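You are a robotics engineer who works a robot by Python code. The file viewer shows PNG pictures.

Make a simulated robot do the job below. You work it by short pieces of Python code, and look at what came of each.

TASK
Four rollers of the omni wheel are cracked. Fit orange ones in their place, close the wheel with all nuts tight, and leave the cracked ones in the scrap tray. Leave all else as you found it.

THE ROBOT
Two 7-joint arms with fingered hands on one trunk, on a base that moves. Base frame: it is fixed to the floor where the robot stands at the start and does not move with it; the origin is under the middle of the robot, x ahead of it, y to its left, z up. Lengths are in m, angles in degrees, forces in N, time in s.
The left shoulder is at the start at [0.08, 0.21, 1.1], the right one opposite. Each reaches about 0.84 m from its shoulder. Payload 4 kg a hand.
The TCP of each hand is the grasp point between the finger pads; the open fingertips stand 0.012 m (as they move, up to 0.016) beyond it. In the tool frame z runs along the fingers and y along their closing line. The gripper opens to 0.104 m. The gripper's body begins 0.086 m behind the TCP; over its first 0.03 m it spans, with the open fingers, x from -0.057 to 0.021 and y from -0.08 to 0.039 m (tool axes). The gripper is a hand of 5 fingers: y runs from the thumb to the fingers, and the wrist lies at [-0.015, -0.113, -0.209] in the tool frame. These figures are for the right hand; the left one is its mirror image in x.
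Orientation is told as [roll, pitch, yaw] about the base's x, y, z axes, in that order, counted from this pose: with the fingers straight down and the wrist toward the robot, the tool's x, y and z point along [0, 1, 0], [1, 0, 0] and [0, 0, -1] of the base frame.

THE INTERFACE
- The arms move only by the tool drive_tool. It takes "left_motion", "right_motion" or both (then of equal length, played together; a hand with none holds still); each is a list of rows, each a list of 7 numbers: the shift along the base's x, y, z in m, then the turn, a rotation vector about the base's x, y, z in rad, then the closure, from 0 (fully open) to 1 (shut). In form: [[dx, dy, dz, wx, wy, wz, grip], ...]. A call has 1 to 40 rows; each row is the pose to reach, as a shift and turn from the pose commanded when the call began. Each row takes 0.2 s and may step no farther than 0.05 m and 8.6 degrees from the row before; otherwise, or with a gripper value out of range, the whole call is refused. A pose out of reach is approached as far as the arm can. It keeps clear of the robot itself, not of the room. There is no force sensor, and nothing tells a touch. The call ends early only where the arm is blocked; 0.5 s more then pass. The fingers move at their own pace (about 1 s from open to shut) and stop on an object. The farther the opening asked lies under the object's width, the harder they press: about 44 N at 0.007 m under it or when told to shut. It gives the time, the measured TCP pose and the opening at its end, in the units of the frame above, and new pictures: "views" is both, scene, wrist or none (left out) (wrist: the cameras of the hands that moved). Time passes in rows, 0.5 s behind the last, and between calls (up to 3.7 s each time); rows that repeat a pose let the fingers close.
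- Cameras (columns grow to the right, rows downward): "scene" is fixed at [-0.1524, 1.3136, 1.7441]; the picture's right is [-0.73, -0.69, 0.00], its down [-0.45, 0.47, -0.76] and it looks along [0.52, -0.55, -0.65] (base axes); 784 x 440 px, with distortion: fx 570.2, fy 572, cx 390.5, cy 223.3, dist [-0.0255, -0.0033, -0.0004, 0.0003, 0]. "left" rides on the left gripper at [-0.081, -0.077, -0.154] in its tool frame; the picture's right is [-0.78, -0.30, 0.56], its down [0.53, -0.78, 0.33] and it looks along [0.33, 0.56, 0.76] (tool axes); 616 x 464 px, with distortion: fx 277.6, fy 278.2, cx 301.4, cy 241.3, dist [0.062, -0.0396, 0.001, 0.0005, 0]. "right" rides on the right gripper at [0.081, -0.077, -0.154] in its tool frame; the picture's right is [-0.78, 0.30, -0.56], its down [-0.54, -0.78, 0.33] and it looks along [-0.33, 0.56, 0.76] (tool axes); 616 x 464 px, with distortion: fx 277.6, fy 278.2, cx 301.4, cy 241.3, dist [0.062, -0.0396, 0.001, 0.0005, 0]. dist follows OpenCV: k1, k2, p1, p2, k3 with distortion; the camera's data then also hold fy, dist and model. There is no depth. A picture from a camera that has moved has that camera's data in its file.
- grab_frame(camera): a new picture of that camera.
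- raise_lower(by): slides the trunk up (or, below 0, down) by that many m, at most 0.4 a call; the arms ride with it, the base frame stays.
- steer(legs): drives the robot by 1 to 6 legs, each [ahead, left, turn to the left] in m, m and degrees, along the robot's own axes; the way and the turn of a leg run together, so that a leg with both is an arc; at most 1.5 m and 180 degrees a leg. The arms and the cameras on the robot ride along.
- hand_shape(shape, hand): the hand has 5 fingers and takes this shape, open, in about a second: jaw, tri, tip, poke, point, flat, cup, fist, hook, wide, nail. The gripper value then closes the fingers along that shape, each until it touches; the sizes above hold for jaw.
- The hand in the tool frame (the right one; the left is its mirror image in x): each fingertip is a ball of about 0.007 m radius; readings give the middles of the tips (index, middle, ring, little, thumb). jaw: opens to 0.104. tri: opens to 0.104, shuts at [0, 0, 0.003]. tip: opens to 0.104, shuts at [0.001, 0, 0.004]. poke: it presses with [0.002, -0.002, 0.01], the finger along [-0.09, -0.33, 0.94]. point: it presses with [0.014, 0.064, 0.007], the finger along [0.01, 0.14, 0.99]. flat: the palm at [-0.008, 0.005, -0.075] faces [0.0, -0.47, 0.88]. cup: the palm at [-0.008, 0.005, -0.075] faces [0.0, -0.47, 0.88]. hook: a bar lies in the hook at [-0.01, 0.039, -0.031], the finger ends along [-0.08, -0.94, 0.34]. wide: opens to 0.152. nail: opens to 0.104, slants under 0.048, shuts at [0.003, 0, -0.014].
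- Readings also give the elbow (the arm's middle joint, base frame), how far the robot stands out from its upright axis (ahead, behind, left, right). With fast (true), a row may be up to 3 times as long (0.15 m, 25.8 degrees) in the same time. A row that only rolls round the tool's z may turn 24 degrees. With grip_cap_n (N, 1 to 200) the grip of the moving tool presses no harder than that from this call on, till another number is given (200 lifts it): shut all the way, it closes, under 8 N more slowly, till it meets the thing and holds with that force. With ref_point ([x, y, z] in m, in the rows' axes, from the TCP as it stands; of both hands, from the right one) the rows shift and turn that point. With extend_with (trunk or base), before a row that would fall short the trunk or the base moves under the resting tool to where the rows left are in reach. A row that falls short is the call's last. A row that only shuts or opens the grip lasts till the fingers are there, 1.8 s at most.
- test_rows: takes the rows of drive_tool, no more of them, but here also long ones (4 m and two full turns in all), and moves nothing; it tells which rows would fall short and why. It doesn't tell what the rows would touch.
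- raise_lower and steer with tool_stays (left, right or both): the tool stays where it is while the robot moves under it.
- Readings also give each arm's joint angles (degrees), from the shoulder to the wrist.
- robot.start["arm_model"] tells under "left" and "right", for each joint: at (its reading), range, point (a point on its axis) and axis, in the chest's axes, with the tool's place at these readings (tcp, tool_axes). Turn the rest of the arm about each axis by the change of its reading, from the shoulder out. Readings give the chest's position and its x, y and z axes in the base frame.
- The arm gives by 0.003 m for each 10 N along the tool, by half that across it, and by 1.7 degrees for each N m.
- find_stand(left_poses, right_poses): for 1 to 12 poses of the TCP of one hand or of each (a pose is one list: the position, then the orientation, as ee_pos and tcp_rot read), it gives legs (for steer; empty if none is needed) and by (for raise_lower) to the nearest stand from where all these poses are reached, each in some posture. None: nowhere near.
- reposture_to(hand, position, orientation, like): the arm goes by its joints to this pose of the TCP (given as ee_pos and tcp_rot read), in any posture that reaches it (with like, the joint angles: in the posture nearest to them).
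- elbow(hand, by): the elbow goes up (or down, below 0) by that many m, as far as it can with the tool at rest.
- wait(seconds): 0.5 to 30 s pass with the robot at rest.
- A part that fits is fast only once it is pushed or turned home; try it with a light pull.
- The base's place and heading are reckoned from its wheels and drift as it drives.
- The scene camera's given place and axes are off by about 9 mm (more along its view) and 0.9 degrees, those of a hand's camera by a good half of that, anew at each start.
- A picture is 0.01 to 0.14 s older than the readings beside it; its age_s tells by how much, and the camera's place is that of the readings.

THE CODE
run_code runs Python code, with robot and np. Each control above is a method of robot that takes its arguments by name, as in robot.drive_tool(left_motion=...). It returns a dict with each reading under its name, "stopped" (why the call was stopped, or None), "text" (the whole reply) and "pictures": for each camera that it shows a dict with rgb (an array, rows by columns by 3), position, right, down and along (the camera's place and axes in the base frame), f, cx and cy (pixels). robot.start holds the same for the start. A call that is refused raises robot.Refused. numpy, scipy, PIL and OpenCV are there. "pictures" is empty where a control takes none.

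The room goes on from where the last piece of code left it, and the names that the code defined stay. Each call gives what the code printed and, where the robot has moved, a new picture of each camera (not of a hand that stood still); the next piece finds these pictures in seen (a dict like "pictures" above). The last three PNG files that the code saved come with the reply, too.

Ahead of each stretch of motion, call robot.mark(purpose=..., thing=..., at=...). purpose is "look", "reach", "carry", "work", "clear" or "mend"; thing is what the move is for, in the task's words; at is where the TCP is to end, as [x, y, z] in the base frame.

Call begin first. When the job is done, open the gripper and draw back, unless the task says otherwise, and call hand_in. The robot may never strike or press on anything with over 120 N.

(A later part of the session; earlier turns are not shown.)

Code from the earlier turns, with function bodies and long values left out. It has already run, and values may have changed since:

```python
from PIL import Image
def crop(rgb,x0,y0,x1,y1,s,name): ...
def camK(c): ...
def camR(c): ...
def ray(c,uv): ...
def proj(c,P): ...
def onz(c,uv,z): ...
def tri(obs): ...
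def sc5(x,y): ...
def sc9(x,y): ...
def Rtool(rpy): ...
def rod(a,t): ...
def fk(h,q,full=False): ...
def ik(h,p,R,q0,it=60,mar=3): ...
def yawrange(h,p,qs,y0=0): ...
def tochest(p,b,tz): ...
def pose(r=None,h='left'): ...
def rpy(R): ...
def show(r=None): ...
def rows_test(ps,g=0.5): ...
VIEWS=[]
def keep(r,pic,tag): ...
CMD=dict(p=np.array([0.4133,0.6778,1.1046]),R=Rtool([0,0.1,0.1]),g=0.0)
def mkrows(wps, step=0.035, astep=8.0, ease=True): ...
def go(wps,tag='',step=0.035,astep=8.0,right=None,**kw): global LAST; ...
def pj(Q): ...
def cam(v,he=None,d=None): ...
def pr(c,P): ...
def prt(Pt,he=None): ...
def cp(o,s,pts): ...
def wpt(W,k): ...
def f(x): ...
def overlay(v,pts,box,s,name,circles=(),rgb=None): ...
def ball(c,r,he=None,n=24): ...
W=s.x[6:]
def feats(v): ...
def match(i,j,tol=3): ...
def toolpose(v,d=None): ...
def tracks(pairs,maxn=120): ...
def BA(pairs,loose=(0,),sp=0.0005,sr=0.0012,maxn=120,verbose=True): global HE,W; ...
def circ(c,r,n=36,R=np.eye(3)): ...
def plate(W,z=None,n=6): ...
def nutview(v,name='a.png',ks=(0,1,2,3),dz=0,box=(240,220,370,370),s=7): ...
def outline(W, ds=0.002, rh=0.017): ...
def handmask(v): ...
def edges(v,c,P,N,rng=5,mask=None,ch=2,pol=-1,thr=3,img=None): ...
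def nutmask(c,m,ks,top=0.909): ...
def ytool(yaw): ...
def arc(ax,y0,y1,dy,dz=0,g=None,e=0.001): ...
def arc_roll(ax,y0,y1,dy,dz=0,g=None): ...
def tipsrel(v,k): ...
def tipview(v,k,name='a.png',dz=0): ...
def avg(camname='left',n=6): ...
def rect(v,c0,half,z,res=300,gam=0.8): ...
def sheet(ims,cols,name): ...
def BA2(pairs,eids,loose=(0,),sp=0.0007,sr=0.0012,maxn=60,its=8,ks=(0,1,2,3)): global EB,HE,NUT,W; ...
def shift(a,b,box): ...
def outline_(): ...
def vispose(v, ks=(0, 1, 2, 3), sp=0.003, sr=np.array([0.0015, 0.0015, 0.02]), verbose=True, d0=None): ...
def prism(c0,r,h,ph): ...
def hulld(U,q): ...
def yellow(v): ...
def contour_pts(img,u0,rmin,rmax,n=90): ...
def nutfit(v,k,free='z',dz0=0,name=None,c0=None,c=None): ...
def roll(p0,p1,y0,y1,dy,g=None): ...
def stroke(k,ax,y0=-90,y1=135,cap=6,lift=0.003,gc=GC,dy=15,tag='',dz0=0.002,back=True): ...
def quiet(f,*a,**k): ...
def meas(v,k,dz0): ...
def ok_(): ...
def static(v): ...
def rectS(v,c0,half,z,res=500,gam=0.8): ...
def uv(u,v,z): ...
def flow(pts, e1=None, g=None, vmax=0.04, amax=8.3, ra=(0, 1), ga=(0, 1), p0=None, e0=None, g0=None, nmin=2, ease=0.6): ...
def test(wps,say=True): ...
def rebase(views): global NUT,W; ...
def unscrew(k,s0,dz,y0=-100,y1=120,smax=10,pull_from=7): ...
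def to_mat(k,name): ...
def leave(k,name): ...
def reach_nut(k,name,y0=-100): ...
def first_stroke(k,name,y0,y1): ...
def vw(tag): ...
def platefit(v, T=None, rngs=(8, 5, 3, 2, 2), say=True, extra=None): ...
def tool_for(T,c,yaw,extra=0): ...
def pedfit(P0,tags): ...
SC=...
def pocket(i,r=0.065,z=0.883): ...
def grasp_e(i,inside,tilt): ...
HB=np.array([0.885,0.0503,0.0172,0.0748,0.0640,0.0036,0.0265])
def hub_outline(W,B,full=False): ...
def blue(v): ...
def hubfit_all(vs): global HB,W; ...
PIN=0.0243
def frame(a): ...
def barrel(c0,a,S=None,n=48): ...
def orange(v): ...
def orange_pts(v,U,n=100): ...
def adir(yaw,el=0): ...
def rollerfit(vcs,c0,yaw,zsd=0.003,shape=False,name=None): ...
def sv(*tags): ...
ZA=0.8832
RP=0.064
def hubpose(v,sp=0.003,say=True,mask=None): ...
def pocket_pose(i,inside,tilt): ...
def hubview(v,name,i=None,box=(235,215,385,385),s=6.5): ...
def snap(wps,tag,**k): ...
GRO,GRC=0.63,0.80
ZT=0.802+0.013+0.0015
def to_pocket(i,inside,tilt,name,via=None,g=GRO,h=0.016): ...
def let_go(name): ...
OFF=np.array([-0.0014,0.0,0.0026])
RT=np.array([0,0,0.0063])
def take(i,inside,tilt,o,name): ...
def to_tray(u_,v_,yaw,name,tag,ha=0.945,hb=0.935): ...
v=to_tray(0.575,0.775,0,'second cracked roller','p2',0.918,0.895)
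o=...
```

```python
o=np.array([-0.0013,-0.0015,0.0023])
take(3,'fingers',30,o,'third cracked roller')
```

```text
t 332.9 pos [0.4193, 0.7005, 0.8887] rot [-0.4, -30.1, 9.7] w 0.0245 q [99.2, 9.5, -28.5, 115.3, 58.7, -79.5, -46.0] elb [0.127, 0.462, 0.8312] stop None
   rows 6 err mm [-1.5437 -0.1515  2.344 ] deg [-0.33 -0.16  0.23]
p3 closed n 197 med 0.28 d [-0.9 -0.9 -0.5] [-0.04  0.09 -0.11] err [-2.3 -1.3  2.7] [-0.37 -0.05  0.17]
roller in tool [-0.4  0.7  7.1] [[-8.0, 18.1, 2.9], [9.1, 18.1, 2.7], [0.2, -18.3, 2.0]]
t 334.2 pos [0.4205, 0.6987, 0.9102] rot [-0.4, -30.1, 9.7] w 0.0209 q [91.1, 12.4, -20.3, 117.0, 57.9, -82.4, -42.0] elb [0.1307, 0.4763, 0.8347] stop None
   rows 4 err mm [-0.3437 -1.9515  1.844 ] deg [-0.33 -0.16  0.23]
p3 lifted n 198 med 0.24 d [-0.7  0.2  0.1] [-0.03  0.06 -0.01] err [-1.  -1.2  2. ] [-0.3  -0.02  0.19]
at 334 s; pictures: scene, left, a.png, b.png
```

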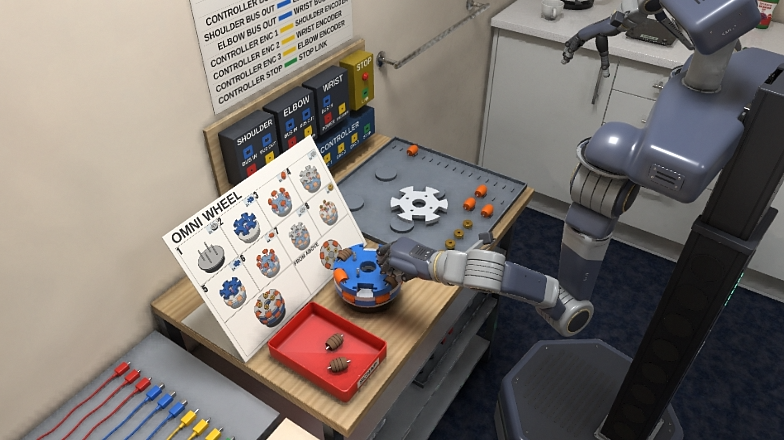

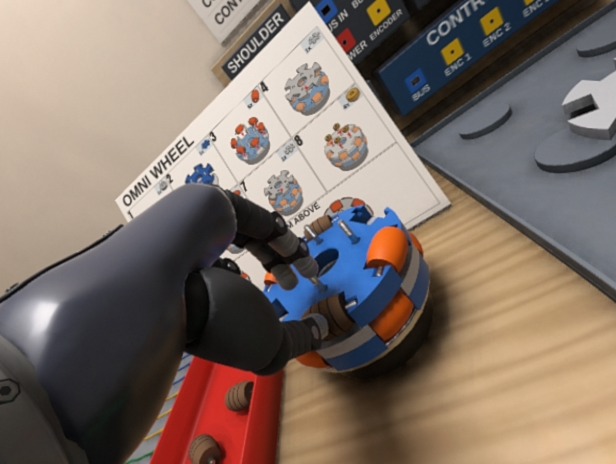

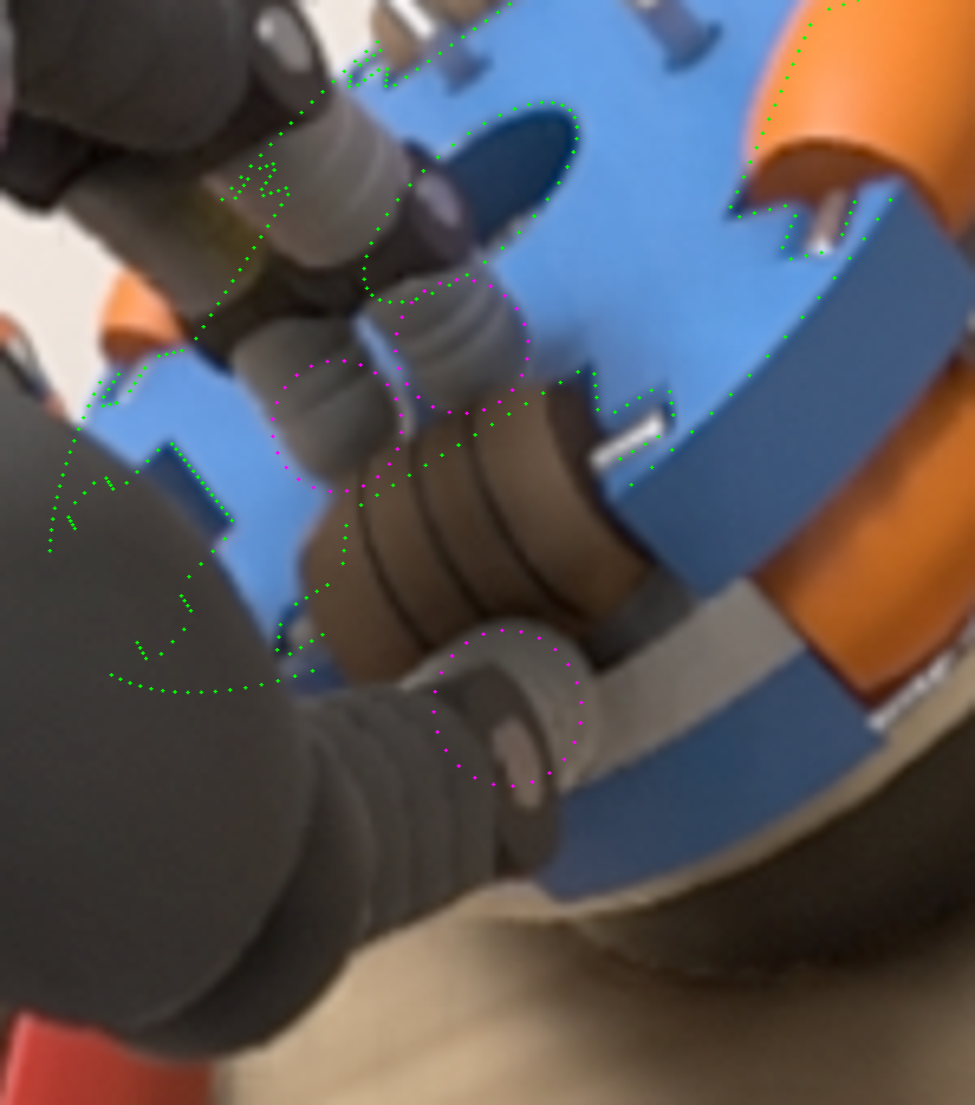

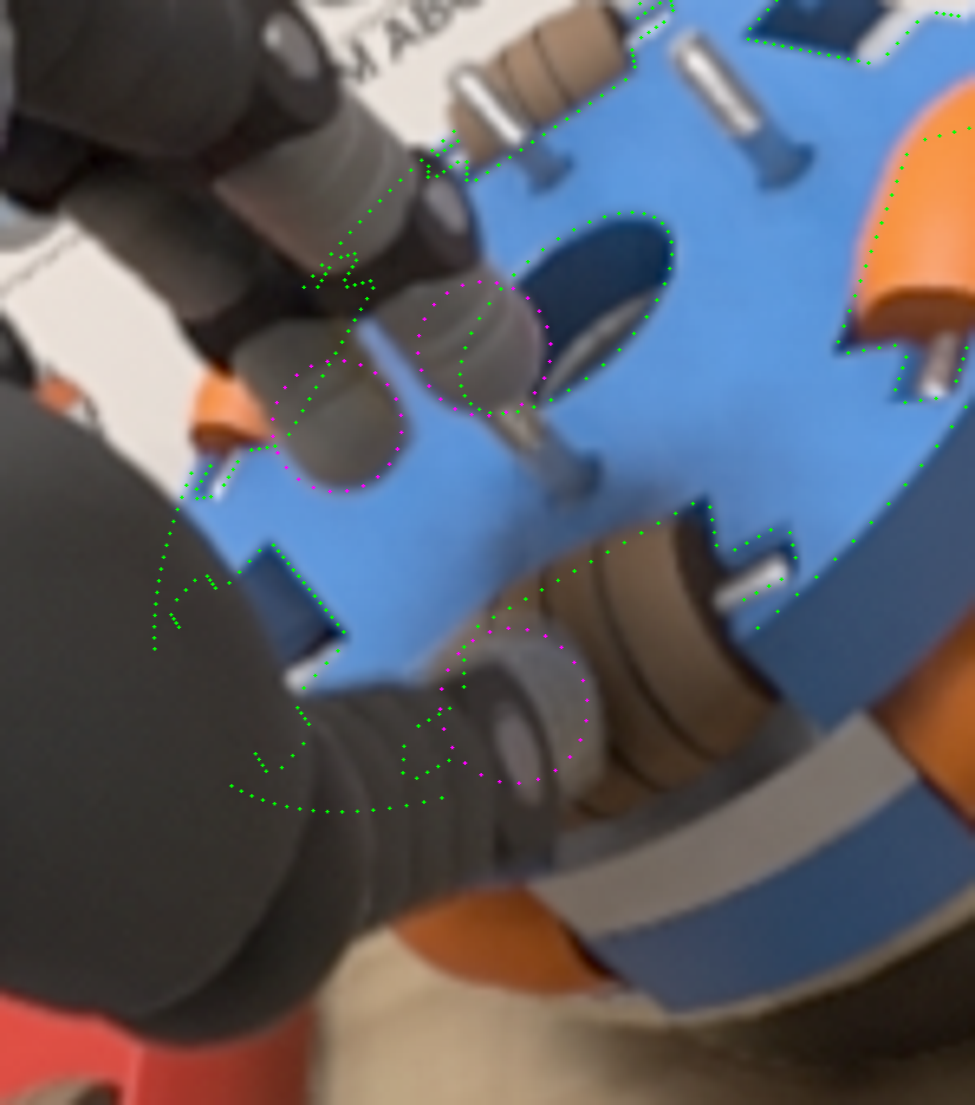

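```python
robot.mark(purpose='mend',thing='grip third cracked roller anew',at=[float(x) for x in pocket_pose(3,'fingers',30)[0]])
GRC=0.845; RT=np.array([0,0,0.0050]); o=np.array([-0.0020,-0.0013,0.0026])
def take(i,inside,tilt,o,name,pre=[]):
    tp,e=pocket_pose(i,inside,tilt)
    v=snap(pre+[(tp-o,e,None,0.006),(None,None,None),(None,None,GRC)],'p%d closed'%i,grip_cap_n=7); p,R=hubpose(v); print('roller in tool',(R.T@(pocket(i,RP,ZA)[0]-p)*1000).round(1),(v['tips'][[0,1,4]]*1000).round(1).tolist()); hubview(v,'a.png')
    if not 0.015<v['w']<0.028: return False
    robot.mark(purpose='carry',thing=name+' to the scrap tray',at=[0.46,0.9,0.822])
    v=snap([(CMD['p']+[0,0,0.006],None,None,0.003),(CMD['p']+[0,0,0.022],None,None,0.008)],'p%d lifted'%i); hubpose(v); hubview(v,'b.png'); return True
take(3,'fingers',30,o,'third cracked roller',[(None,None,0.66)])
```

```text
t 341.8 pos [0.4211, 0.7001, 0.8879] rot [-0.4, -30.1, 9.8] w 0.023 q [91.1, 8.8, -20.0, 115.0, 57.7, -80.1, -47.0] elb [0.1347, 0.4549, 0.8324] stop None
   rows 7 err mm [-1.0852 -0.4562  2.9699] deg [-0.32 -0.16  0.33]
p3 closed n 190 med 0.27 d [-0.9 -0.4 -0.9] [-0.04  0.09 -0.34] err [-2.4 -0.5  2.4] [-0.34 -0.04 -0.02]
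roller in tool [-0.8  0.4  4.9] [[-9.8, 17.1, 4.1], [9.1, 18.1, 2.7], [0.7, -18.4, 3.1]]
t 342.9 pos [0.422, 0.7007, 0.9091] rot [-0.5, -30.0, 9.6] w 0.0229 q [86.8, 11.7, -15.6, 116.7, 57.3, -82.8, -43.0] elb [0.1392, 0.4747, 0.8335] stop None
   rows 4 err mm [-0.1852  0.1438  2.1699] deg [-0.43 -0.07  0.08]
p3 lifted n 190 med 0.25 d [-1.4 -0.6 -2.4] [-0.03  0.07 -0.11] err [-2.2 -0.8  0. ] [-0.36  0.05  0.03]
at 343 s; pictures: scene, left, a.png, b.png
```

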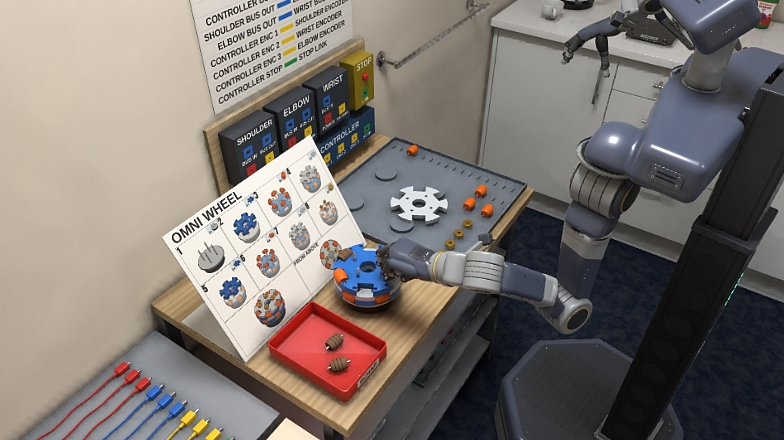

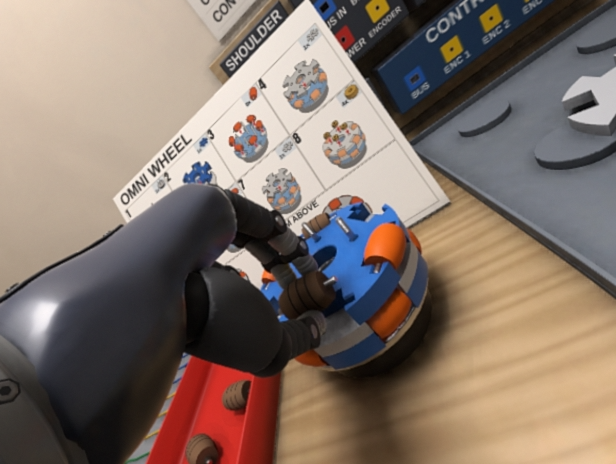

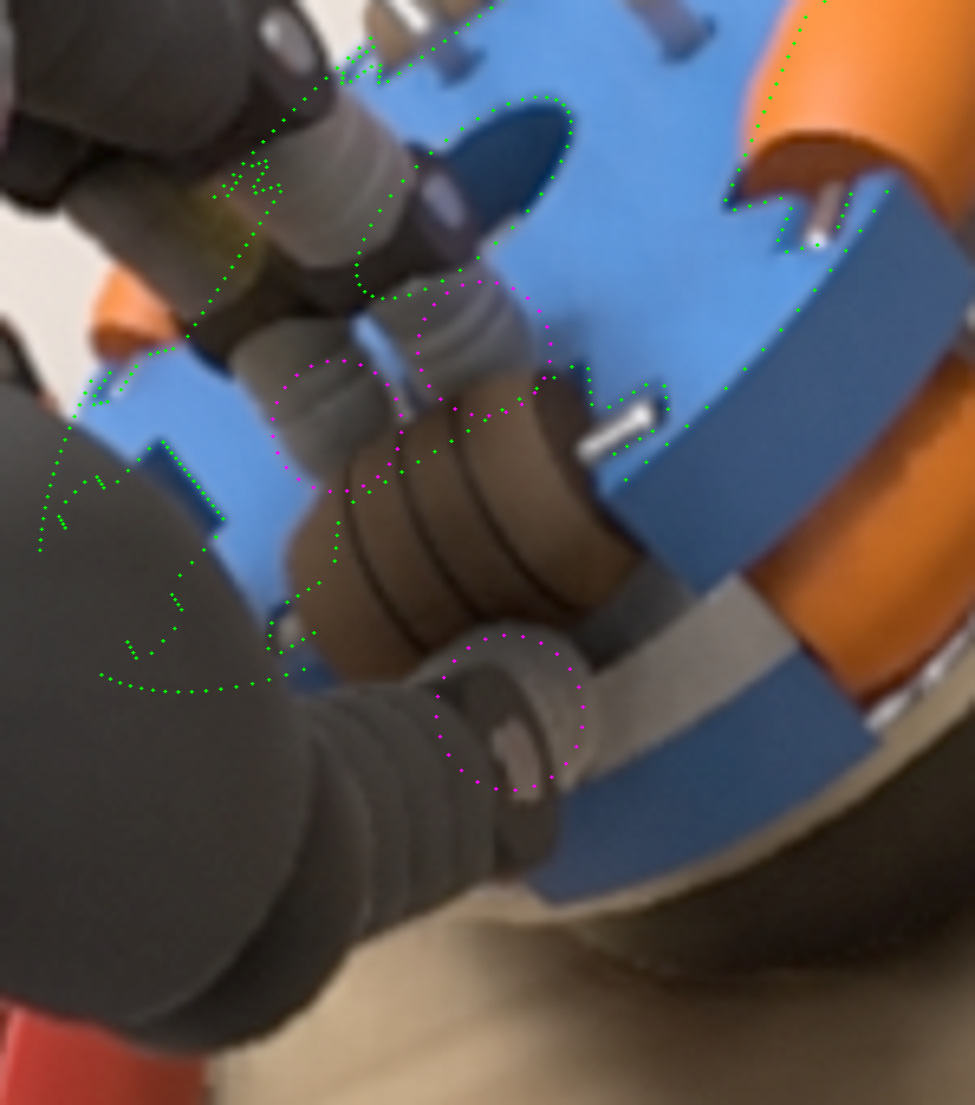

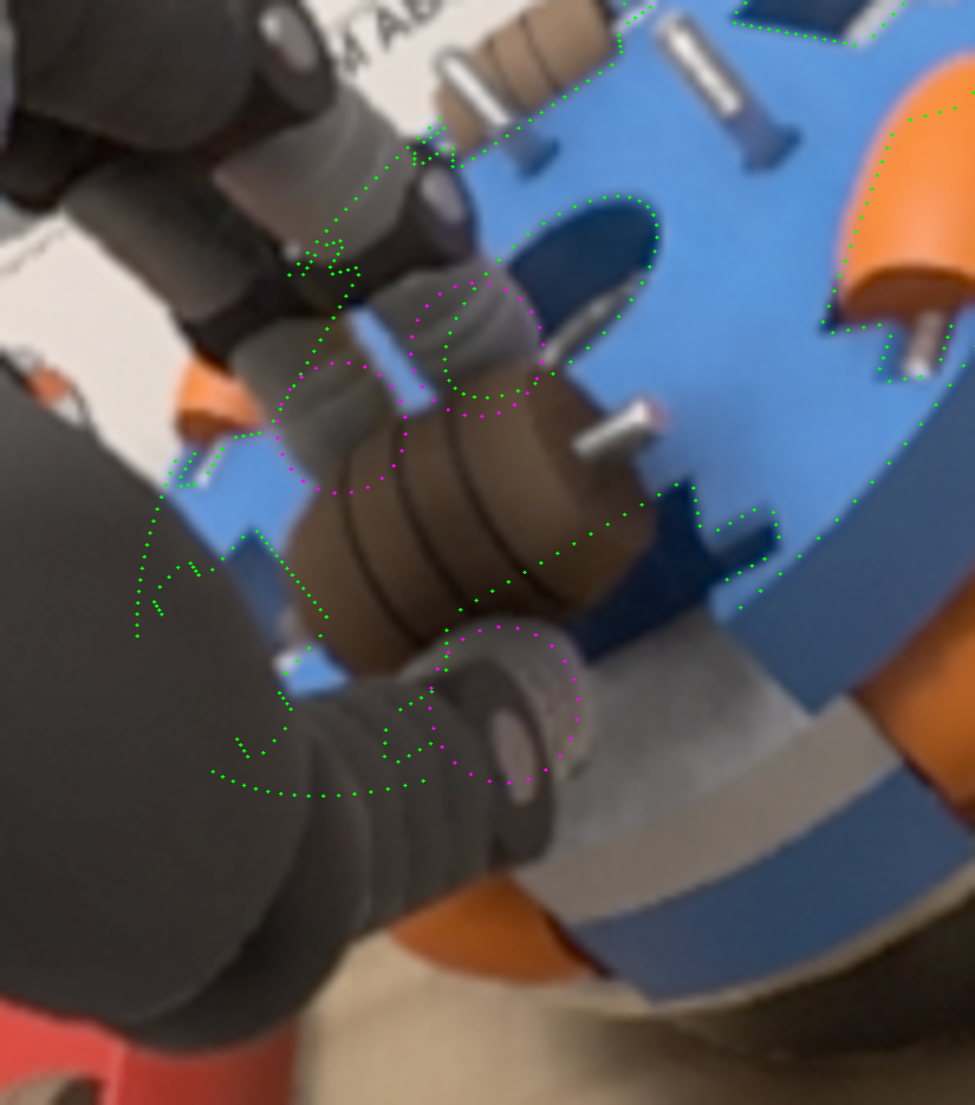

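```python
SD=avg('scene',6)
for nm,b in dict(p1=(331,265,348,284),hole=(359,261,376,273),low=(341,291,372,308),p0=(337,246,354,262)).items(): print(nm,shift(SC,SD,b))
sheet([np.array(Image.fromarray(a.astype(np.uint8)).crop((325,235,410,320)).resize((600,600),Image.BICUBIC)) for a in(SC,SD)],2,'a.png')
```

```text
p1 (array([-0.08, -0.  ]), 0.984)
hole (array([-0.07,  0.12]), 0.964)
low (array([-5.79, -3.12]), 0.36)
p0 (array([-0.12,  0.05]), 0.987)
at 343 s; pictures: a.png
```

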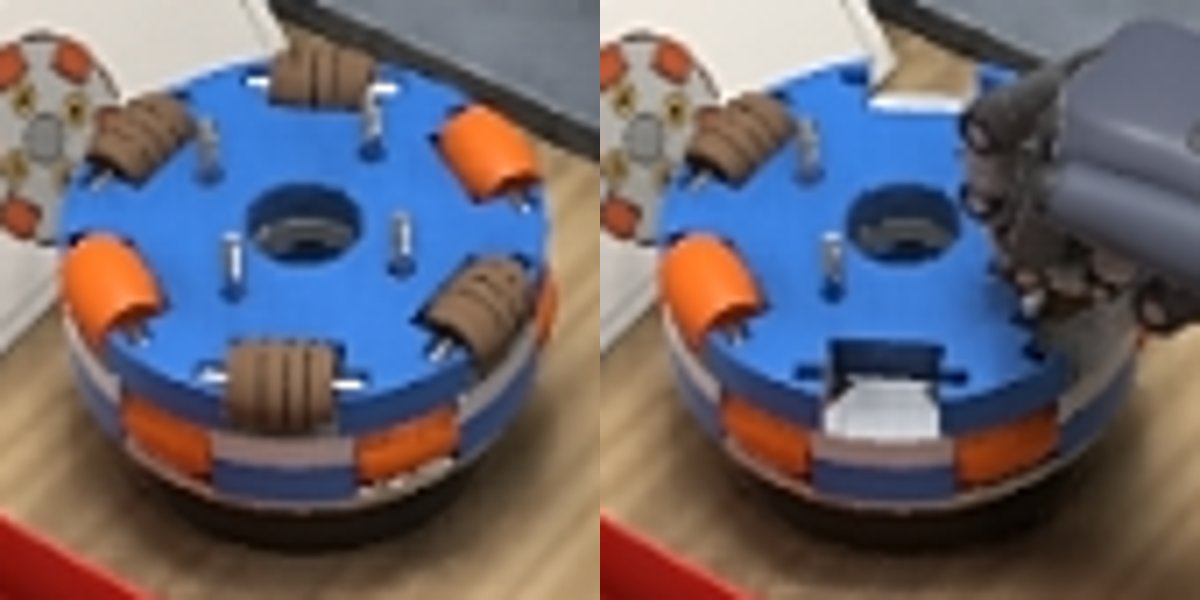

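```python
ZT=0.802+0.013+0.0005
v=to_tray(0.622,0.818,10,'third cracked roller','p3',0.935,0.915)
if v and ok_():
    let_go('third cracked roller'); OFF=np.array([-0.0014,-0.0003,0.0026])
    tp,e,o=to_pocket(0,'thumb',30,'fourth cracked roller',g=0.66,h=0.028)
```

```text
15 rows: every row is in reach
t 346.2 pos [0.47, 0.914, 0.8212] rot [-0.1, -0.2, 10.3] w 0.0208 q [74.3, 56.8, -21.5, 47.6, 45.9, -76.7, -48.6] elb [0.1956, 0.6634, 0.9513] stop None
   rows 15 err mm [-1.5062  0.4181  2.7   ] deg [-0.06 -0.21  0.3 ]
t 348.5 pos [0.4716, 0.914, 0.8328] rot [-0.1, -0.2, 10.3] w 0.038 q [74.3, 57.6, -21.3, 48.6, 45.7, -78.1, -47.5] elb [0.1955, 0.6662, 0.9546] stop None
   rows 2 err mm [0.0938 0.4181 2.3   ] deg [-0.06 -0.21  0.3 ]
14 rows: every row is in reach
t 351.5 pos [0.5518, 0.7203, 0.9159] rot [-0.1, 29.9, 9.4] w 0.036 q [51.5, 69.7, -34.4, 54.9, 37.6, -108.7, -10.6] elb [0.3001, 0.6535, 1.0091] stop None
   rows 13 err mm [-1.0492 -0.6754  2.9699] deg [-0.07 -0.11  0.18]
p0 over n 313 med 0.29 d [-0.1 -0.8  0.1] [-0.02  0.03 -0.06] err [-1.2 -1.3  2.8] [-0.08 -0.08  0.08]
at 352 s; pictures: scene, left, b.png, a.png
```

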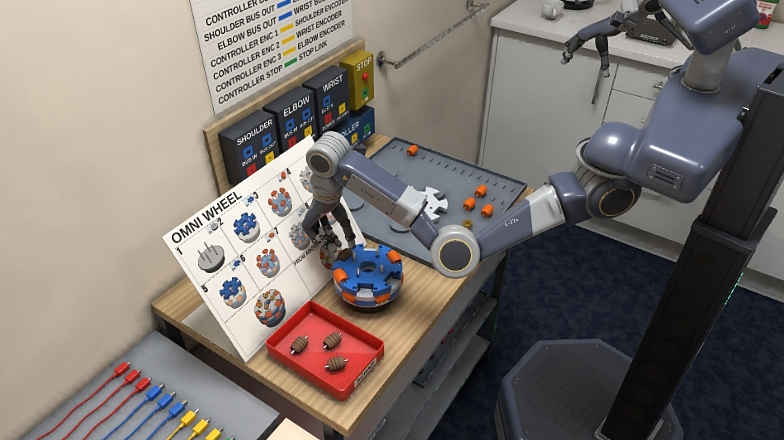

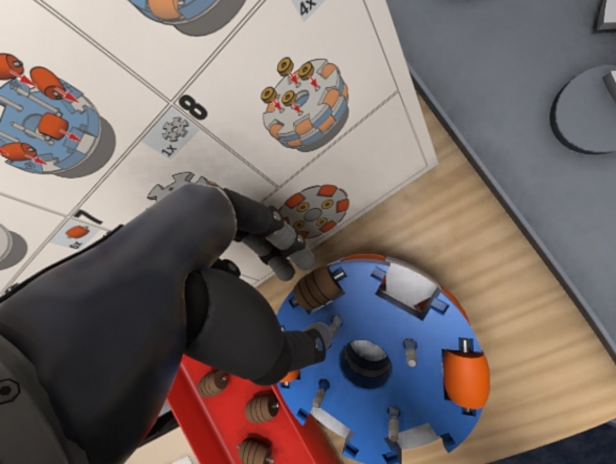

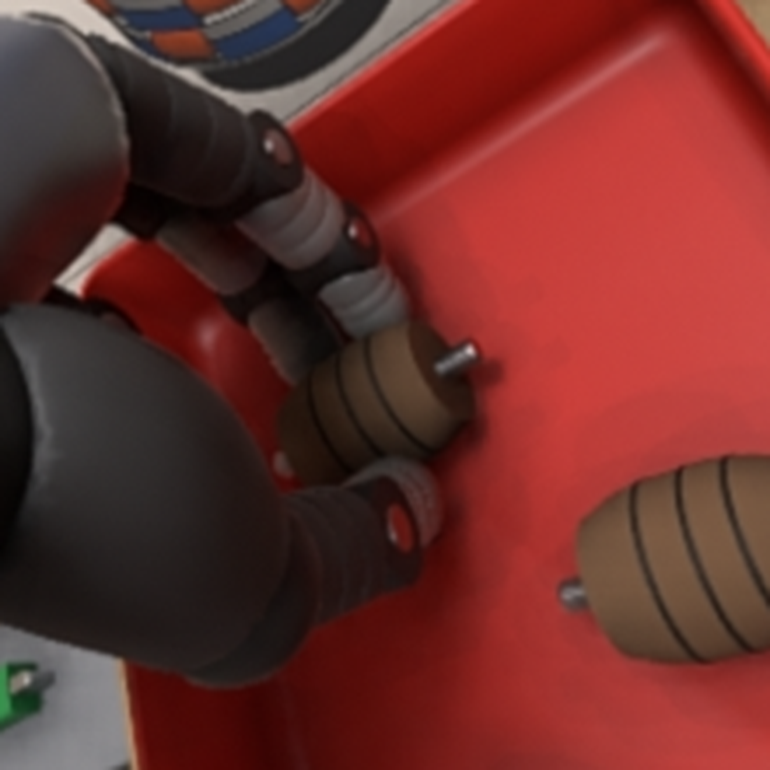

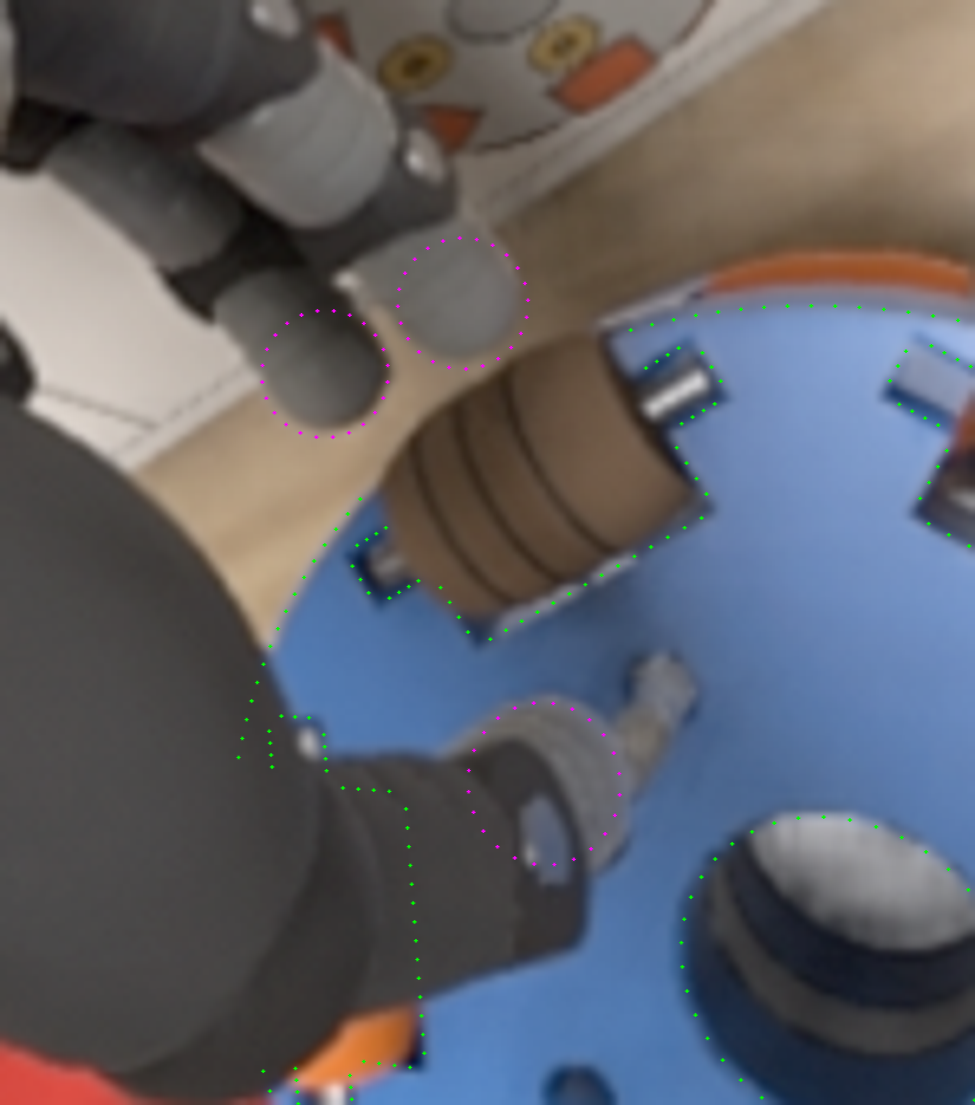

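```python
import inspect
print(ZT,OFF,RT,PIN,HB,W)
v=VIEWS[-1];print(v['tag'],v['tips'],[u['tag'] for u in VIEWS[-14:]])
hubview(v,'a.png')
from PIL import Image
Image.fromarray(np.clip(v['rgb'],0,255).astype(np.uint8)).resize((1232,928),Image.BICUBIC).save('b.png')
S=avg('scene',6);Image.fromarray(np.clip(S,0,255).astype(np.uint8)).resize((1568,880),Image.BICUBIC).save('c.png')
```

```text
0.8155 [-0.0014 -0.0003  0.0026] [0.    0.    0.005] 0.0243 [0.8852 0.0505 0.017  0.075  0.0642 0.0036 0.0255] [0.4858 0.71   0.8959 0.1618 0.0503 0.0728 0.0172 0.0363 0.1665 0.9103]
p0 over [[-0.0092  0.0234  0.0044]
 [ 0.0092  0.0252  0.0038]
 [ 0.0254 -0.0069 -0.0563]
 [ 0.0368 -0.0091 -0.0618]
 [-0.0007 -0.026   0.0023]] ['let go', 'p2 over', 'p2 closed', 'p2 lifted', 'p2 tray', 'let go', 'p3 over', 'p3 closed', 'p3 lifted', 'p3 closed', 'p3 lifted', 'p3 tray', 'let go', 'p0 over']
at 352 s; pictures: a.png, b.png, c.png
```

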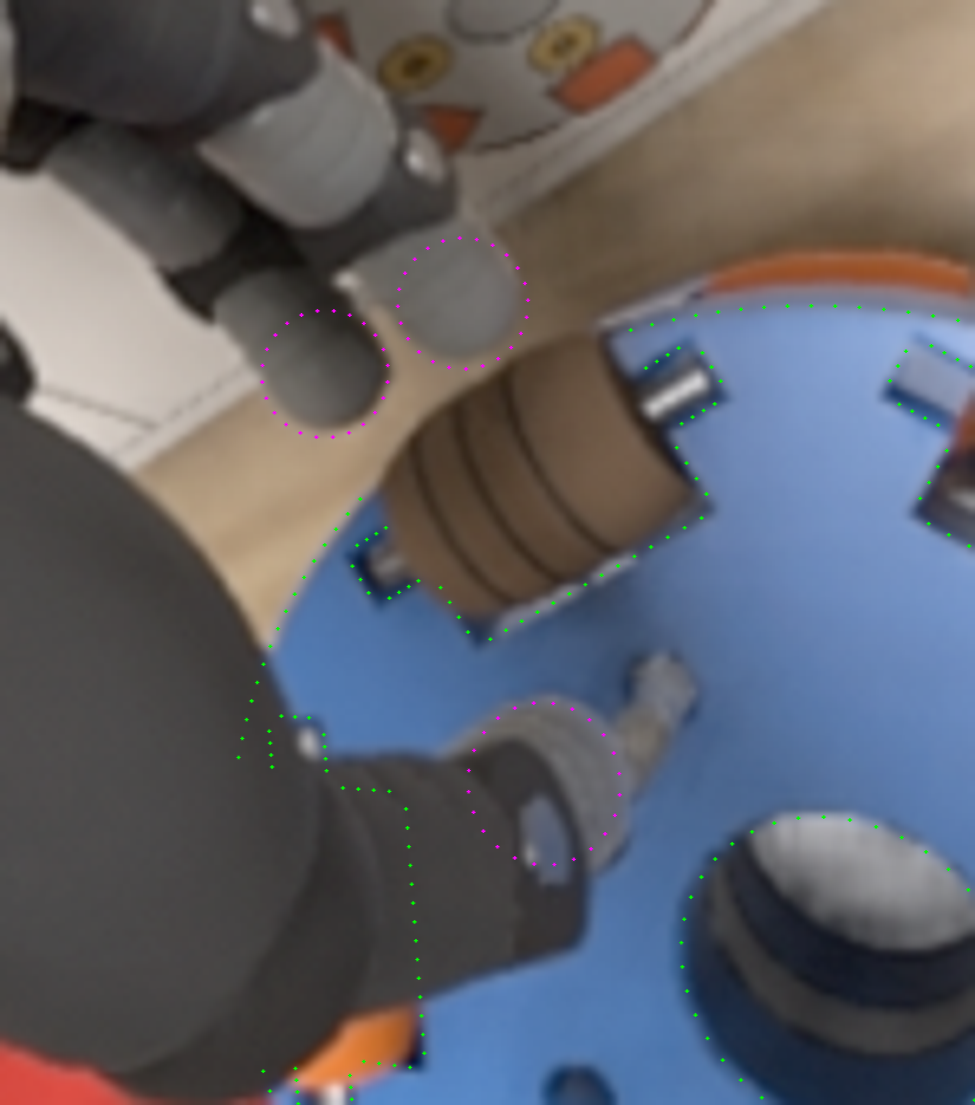

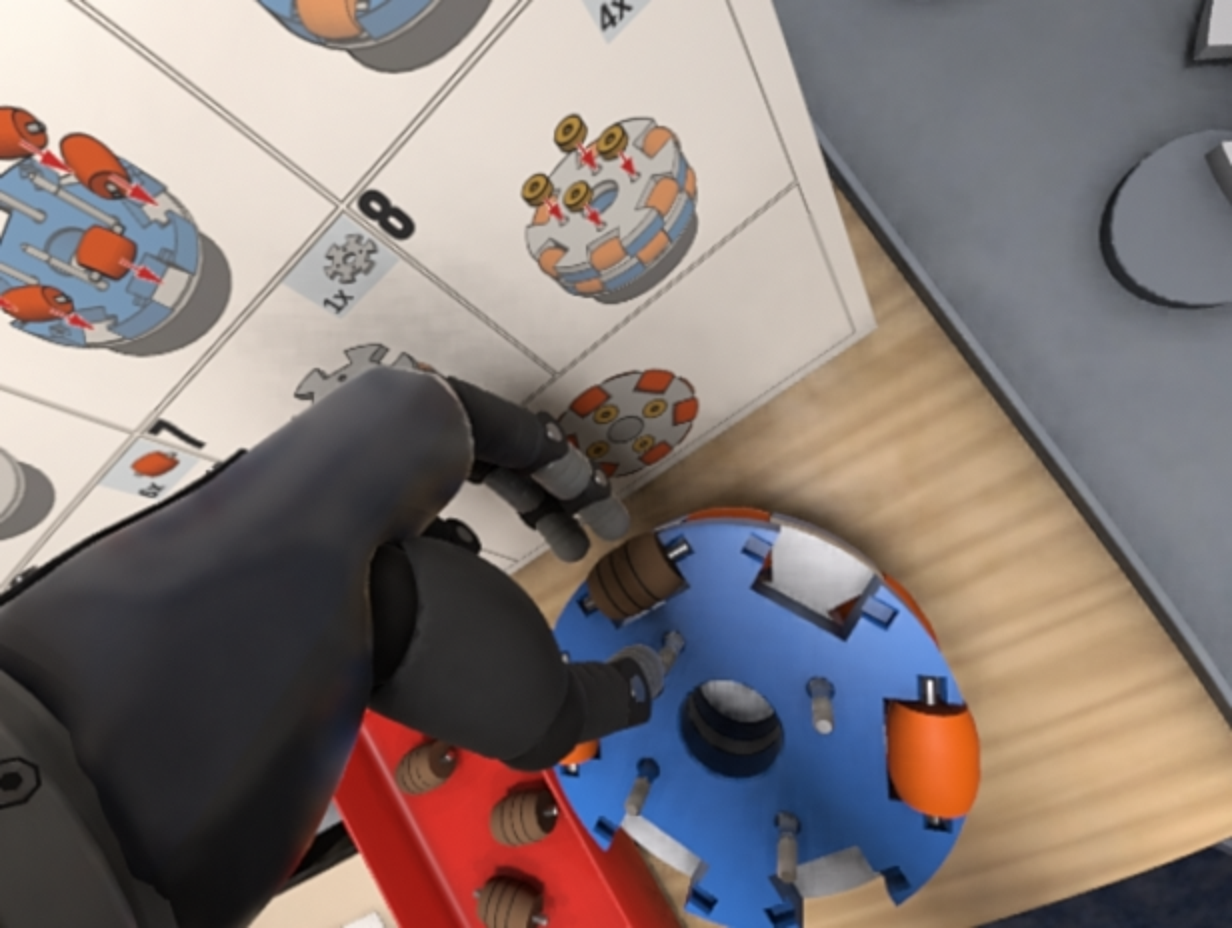

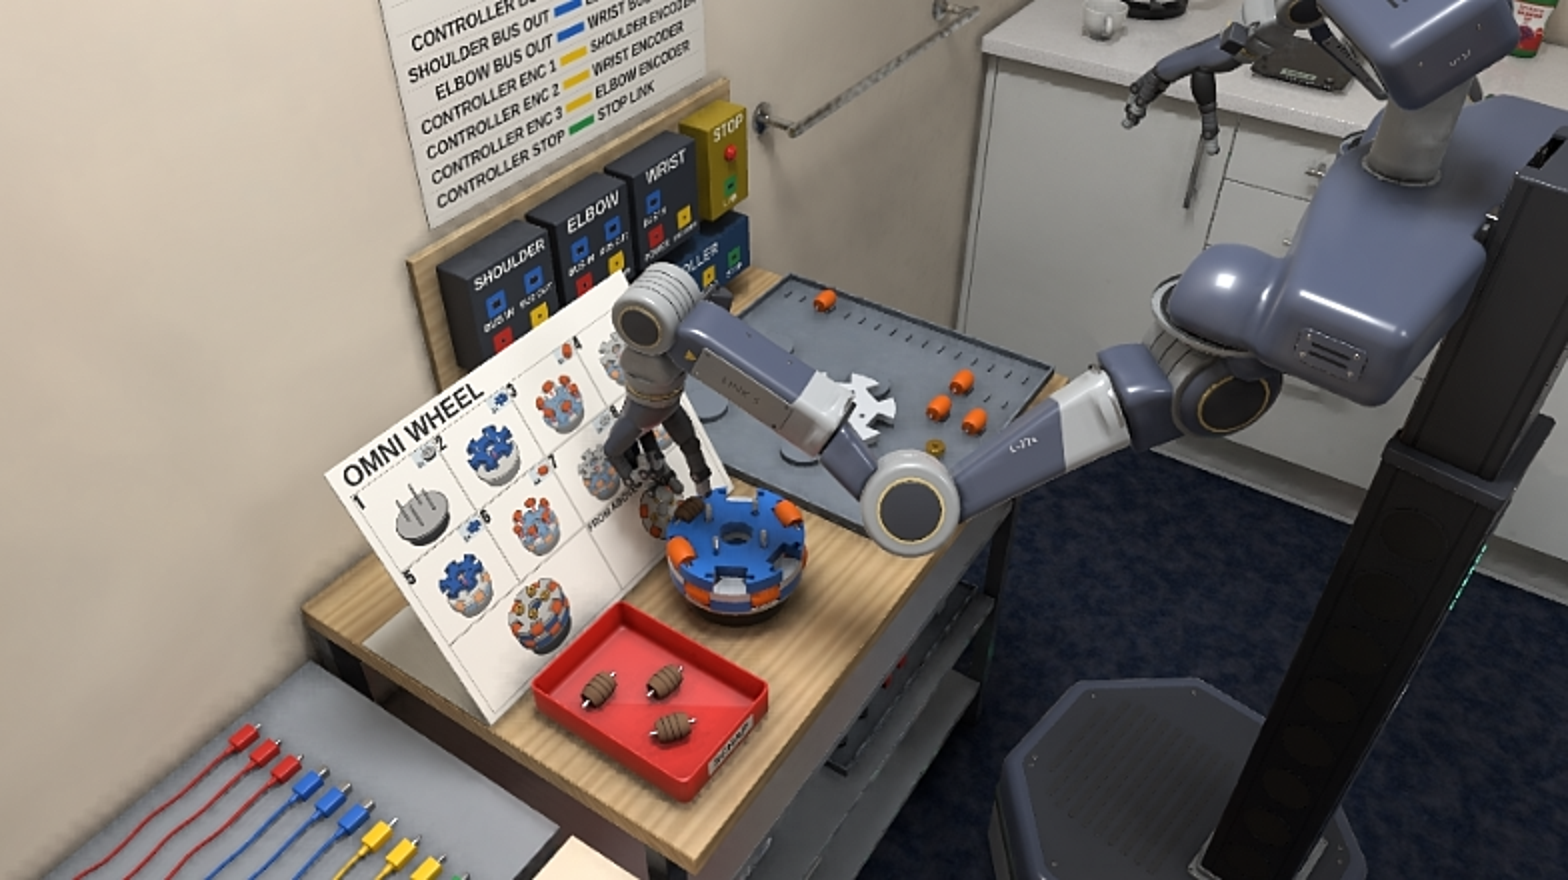

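```python
tp,e=pocket_pose(0,'thumb',30); er=np.r_[np.cos(W[3]),np.sin(W[3]),0]
def relw(v):
    p,R=toolpose(v); T=(R@v['tips'][[0,1,4]].T).T+p
    d=T-[W[0],W[1],0]; print('tips r',(np.linalg.norm(d[:,:2],axis=1)*1000).round(1),'z',T[:,2].round(4),'ang',np.degrees(np.arctan2(d[:,1],d[:,0])).round(1))
relw(VIEWS[-1])
robot.mark(purpose='reach',thing='fourth cracked roller',at=[float(x) for x in tp])
q=tp-o
wps=[(q+er*0.0055+[0,0,0.020],e,None),(q+er*0.0055,e,None,0.007)]
if test(wps):
    v=snap(wps,'p0 down'); p,R=hubpose(v); relw(v); hubview(v,'a.png'); o=p-CMD['p']
```

```text
tips r [85.2 86.8 42.9] z [0.9002 0.8998 0.9267] ang [ 2.4 14.7  7. ]
4 rows: every row is in reach
t 352.7 pos [0.5552, 0.7229, 0.8874] rot [0.0, 29.9, 9.6] w 0.036 q [51.1, 67.3, -35.0, 53.1, 36.4, -104.9, -11.5] elb [0.3001, 0.6494, 0.9988] stop None
   rows 4 err mm [-2.8902  0.058   2.6433] deg [ 0.02 -0.1   0.33]
p0 down n 222 med 0.27 d [ 1.6 -0.7  0.7] [-0.    0.02 -0.21] err [-1.2 -0.9  2.7] [-0.01 -0.07  0.08]
tips r [90.6 92.5 48.4] z [0.872  0.8716 0.8985] ang [ 3.7 15.2  8.8]
at 353 s; pictures: scene, left, a.png
```

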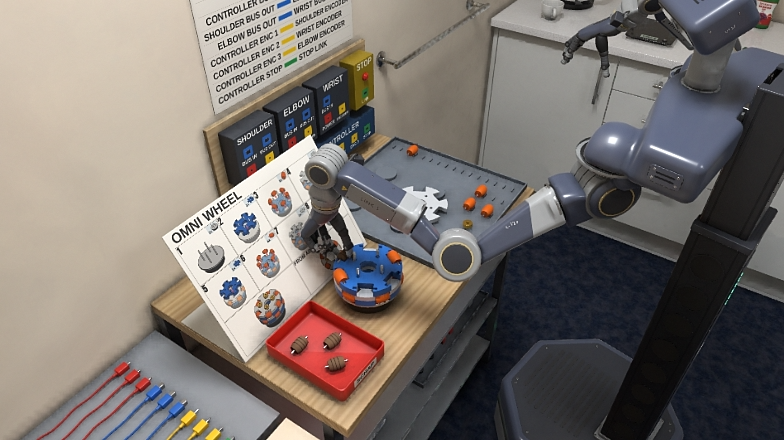

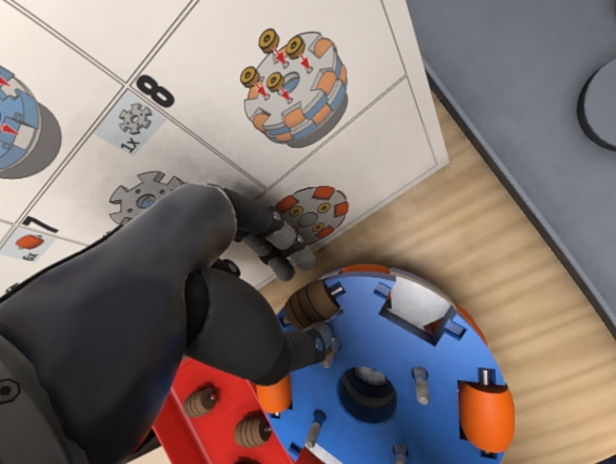

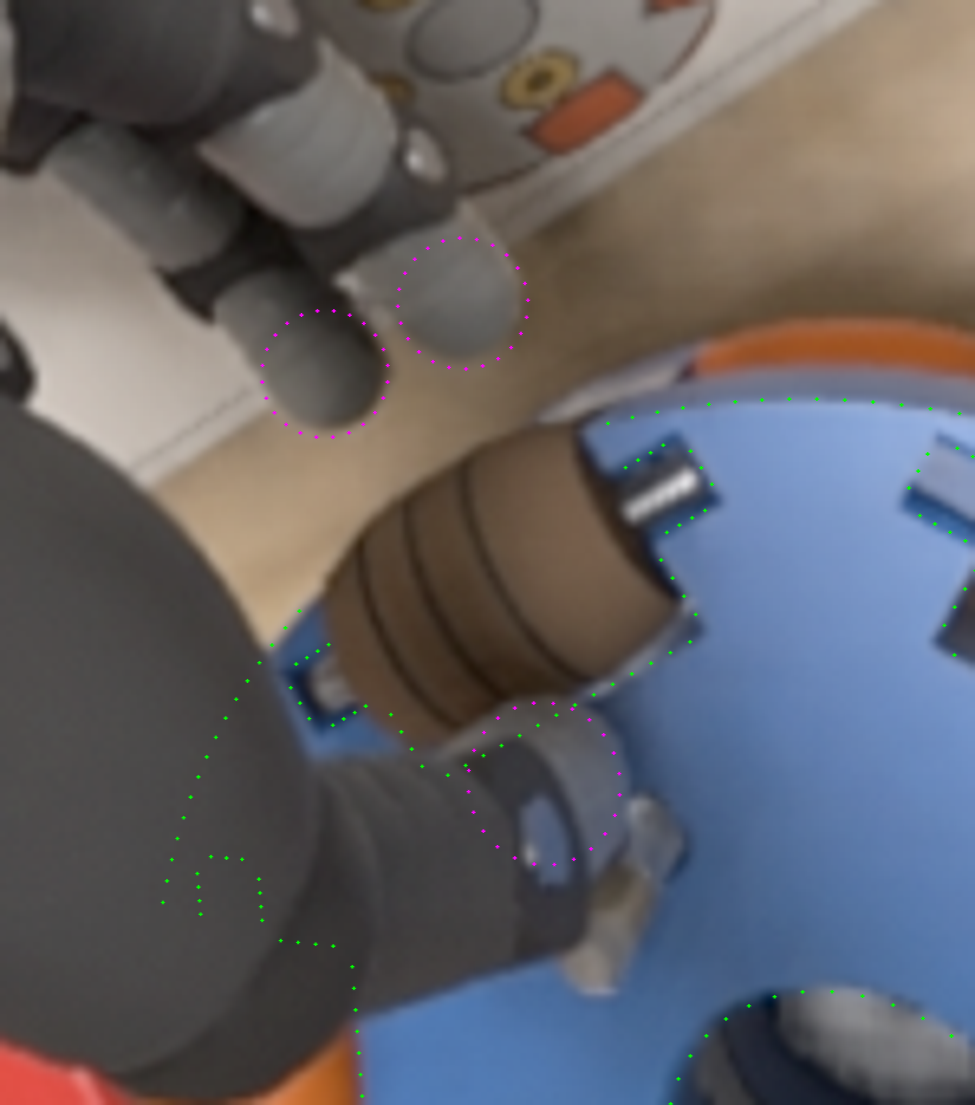

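```python
q=tp-o
v=snap([(q+er*0.003,e,0.71),(q+er*0.0005,e,0.76),(None,None,GRC)],'p0 closed',grip_cap_n=7); p,R=hubpose(v); relw(v)
print('roller in tool',(R.T@(pocket(0,RP,ZA)[0]-p)*1000).round(1),(v['tips'][[0,1,4]]*1000).round(1).tolist(),v['w']); hubview(v,'a.png')
if 0.015<v['w']<0.028:
    robot.mark(purpose='carry',thing='fourth cracked roller to the scrap tray',at=[0.476,0.871,0.822])
    v=snap([(CMD['p']+[0,0,0.006],None,None,0.003),(CMD['p']+er*0.001+[0,0,0.022],None,None,0.008)],'p0 lifted'); hubpose(v); relw(v); hubview(v,'b.png')
```

```text
t 354.2 pos [0.5514, 0.721, 0.8873] rot [0.0, 29.9, 9.6] w 0.0257 q [51.7, 66.6, -35.0, 54.9, 36.4, -105.7, -11.2] elb [0.2976, 0.6507, 0.9943] stop None
   rows 3 err mm [-1.705  -0.6924  2.4961] deg [ 0.02 -0.1   0.33]
p0 closed n 227 med 0.3 d [ 0.1 -0.5 -0.1] [ 0.01  0.01 -0.19] err [-1.3 -0.9  2.7] [-0.01 -0.11  0.1 ]
tips r [81.  82.6 50.4] z [0.8747 0.8751 0.8951] ang [ 3.9 15.8  8.7]
roller in tool [-0.  -0.4  5.1] [[-7.6, 18.3, 4.2], [9.3, 19.3, 3.1], [-0.5, -18.1, 1.6]] 0.0257
t 355.5 pos [0.5532, 0.7209, 0.9099] rot [0.0, 29.9, 9.5] w 0.0216 q [51.3, 69.0, -34.1, 54.6, 36.9, -107.9, -11.1] elb [0.3016, 0.6501, 1.0066] stop None
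   rows 5 err mm [-0.8919 -0.9535  3.0961] deg [ 0.02 -0.1   0.23]
p0 lifted n 278 med 0.3 d [-0.3  0.4 -1. ] [-0.02  0.   -0.06] err [-1.5 -0.7  2.1] [-0.06 -0.16  0.17]
tips r [80.3 82.  50.8] z [0.8972 0.8975 0.9155] ang [ 3.2 15.8  9.7]
at 356 s; pictures: scene, left, a.png, b.png
```

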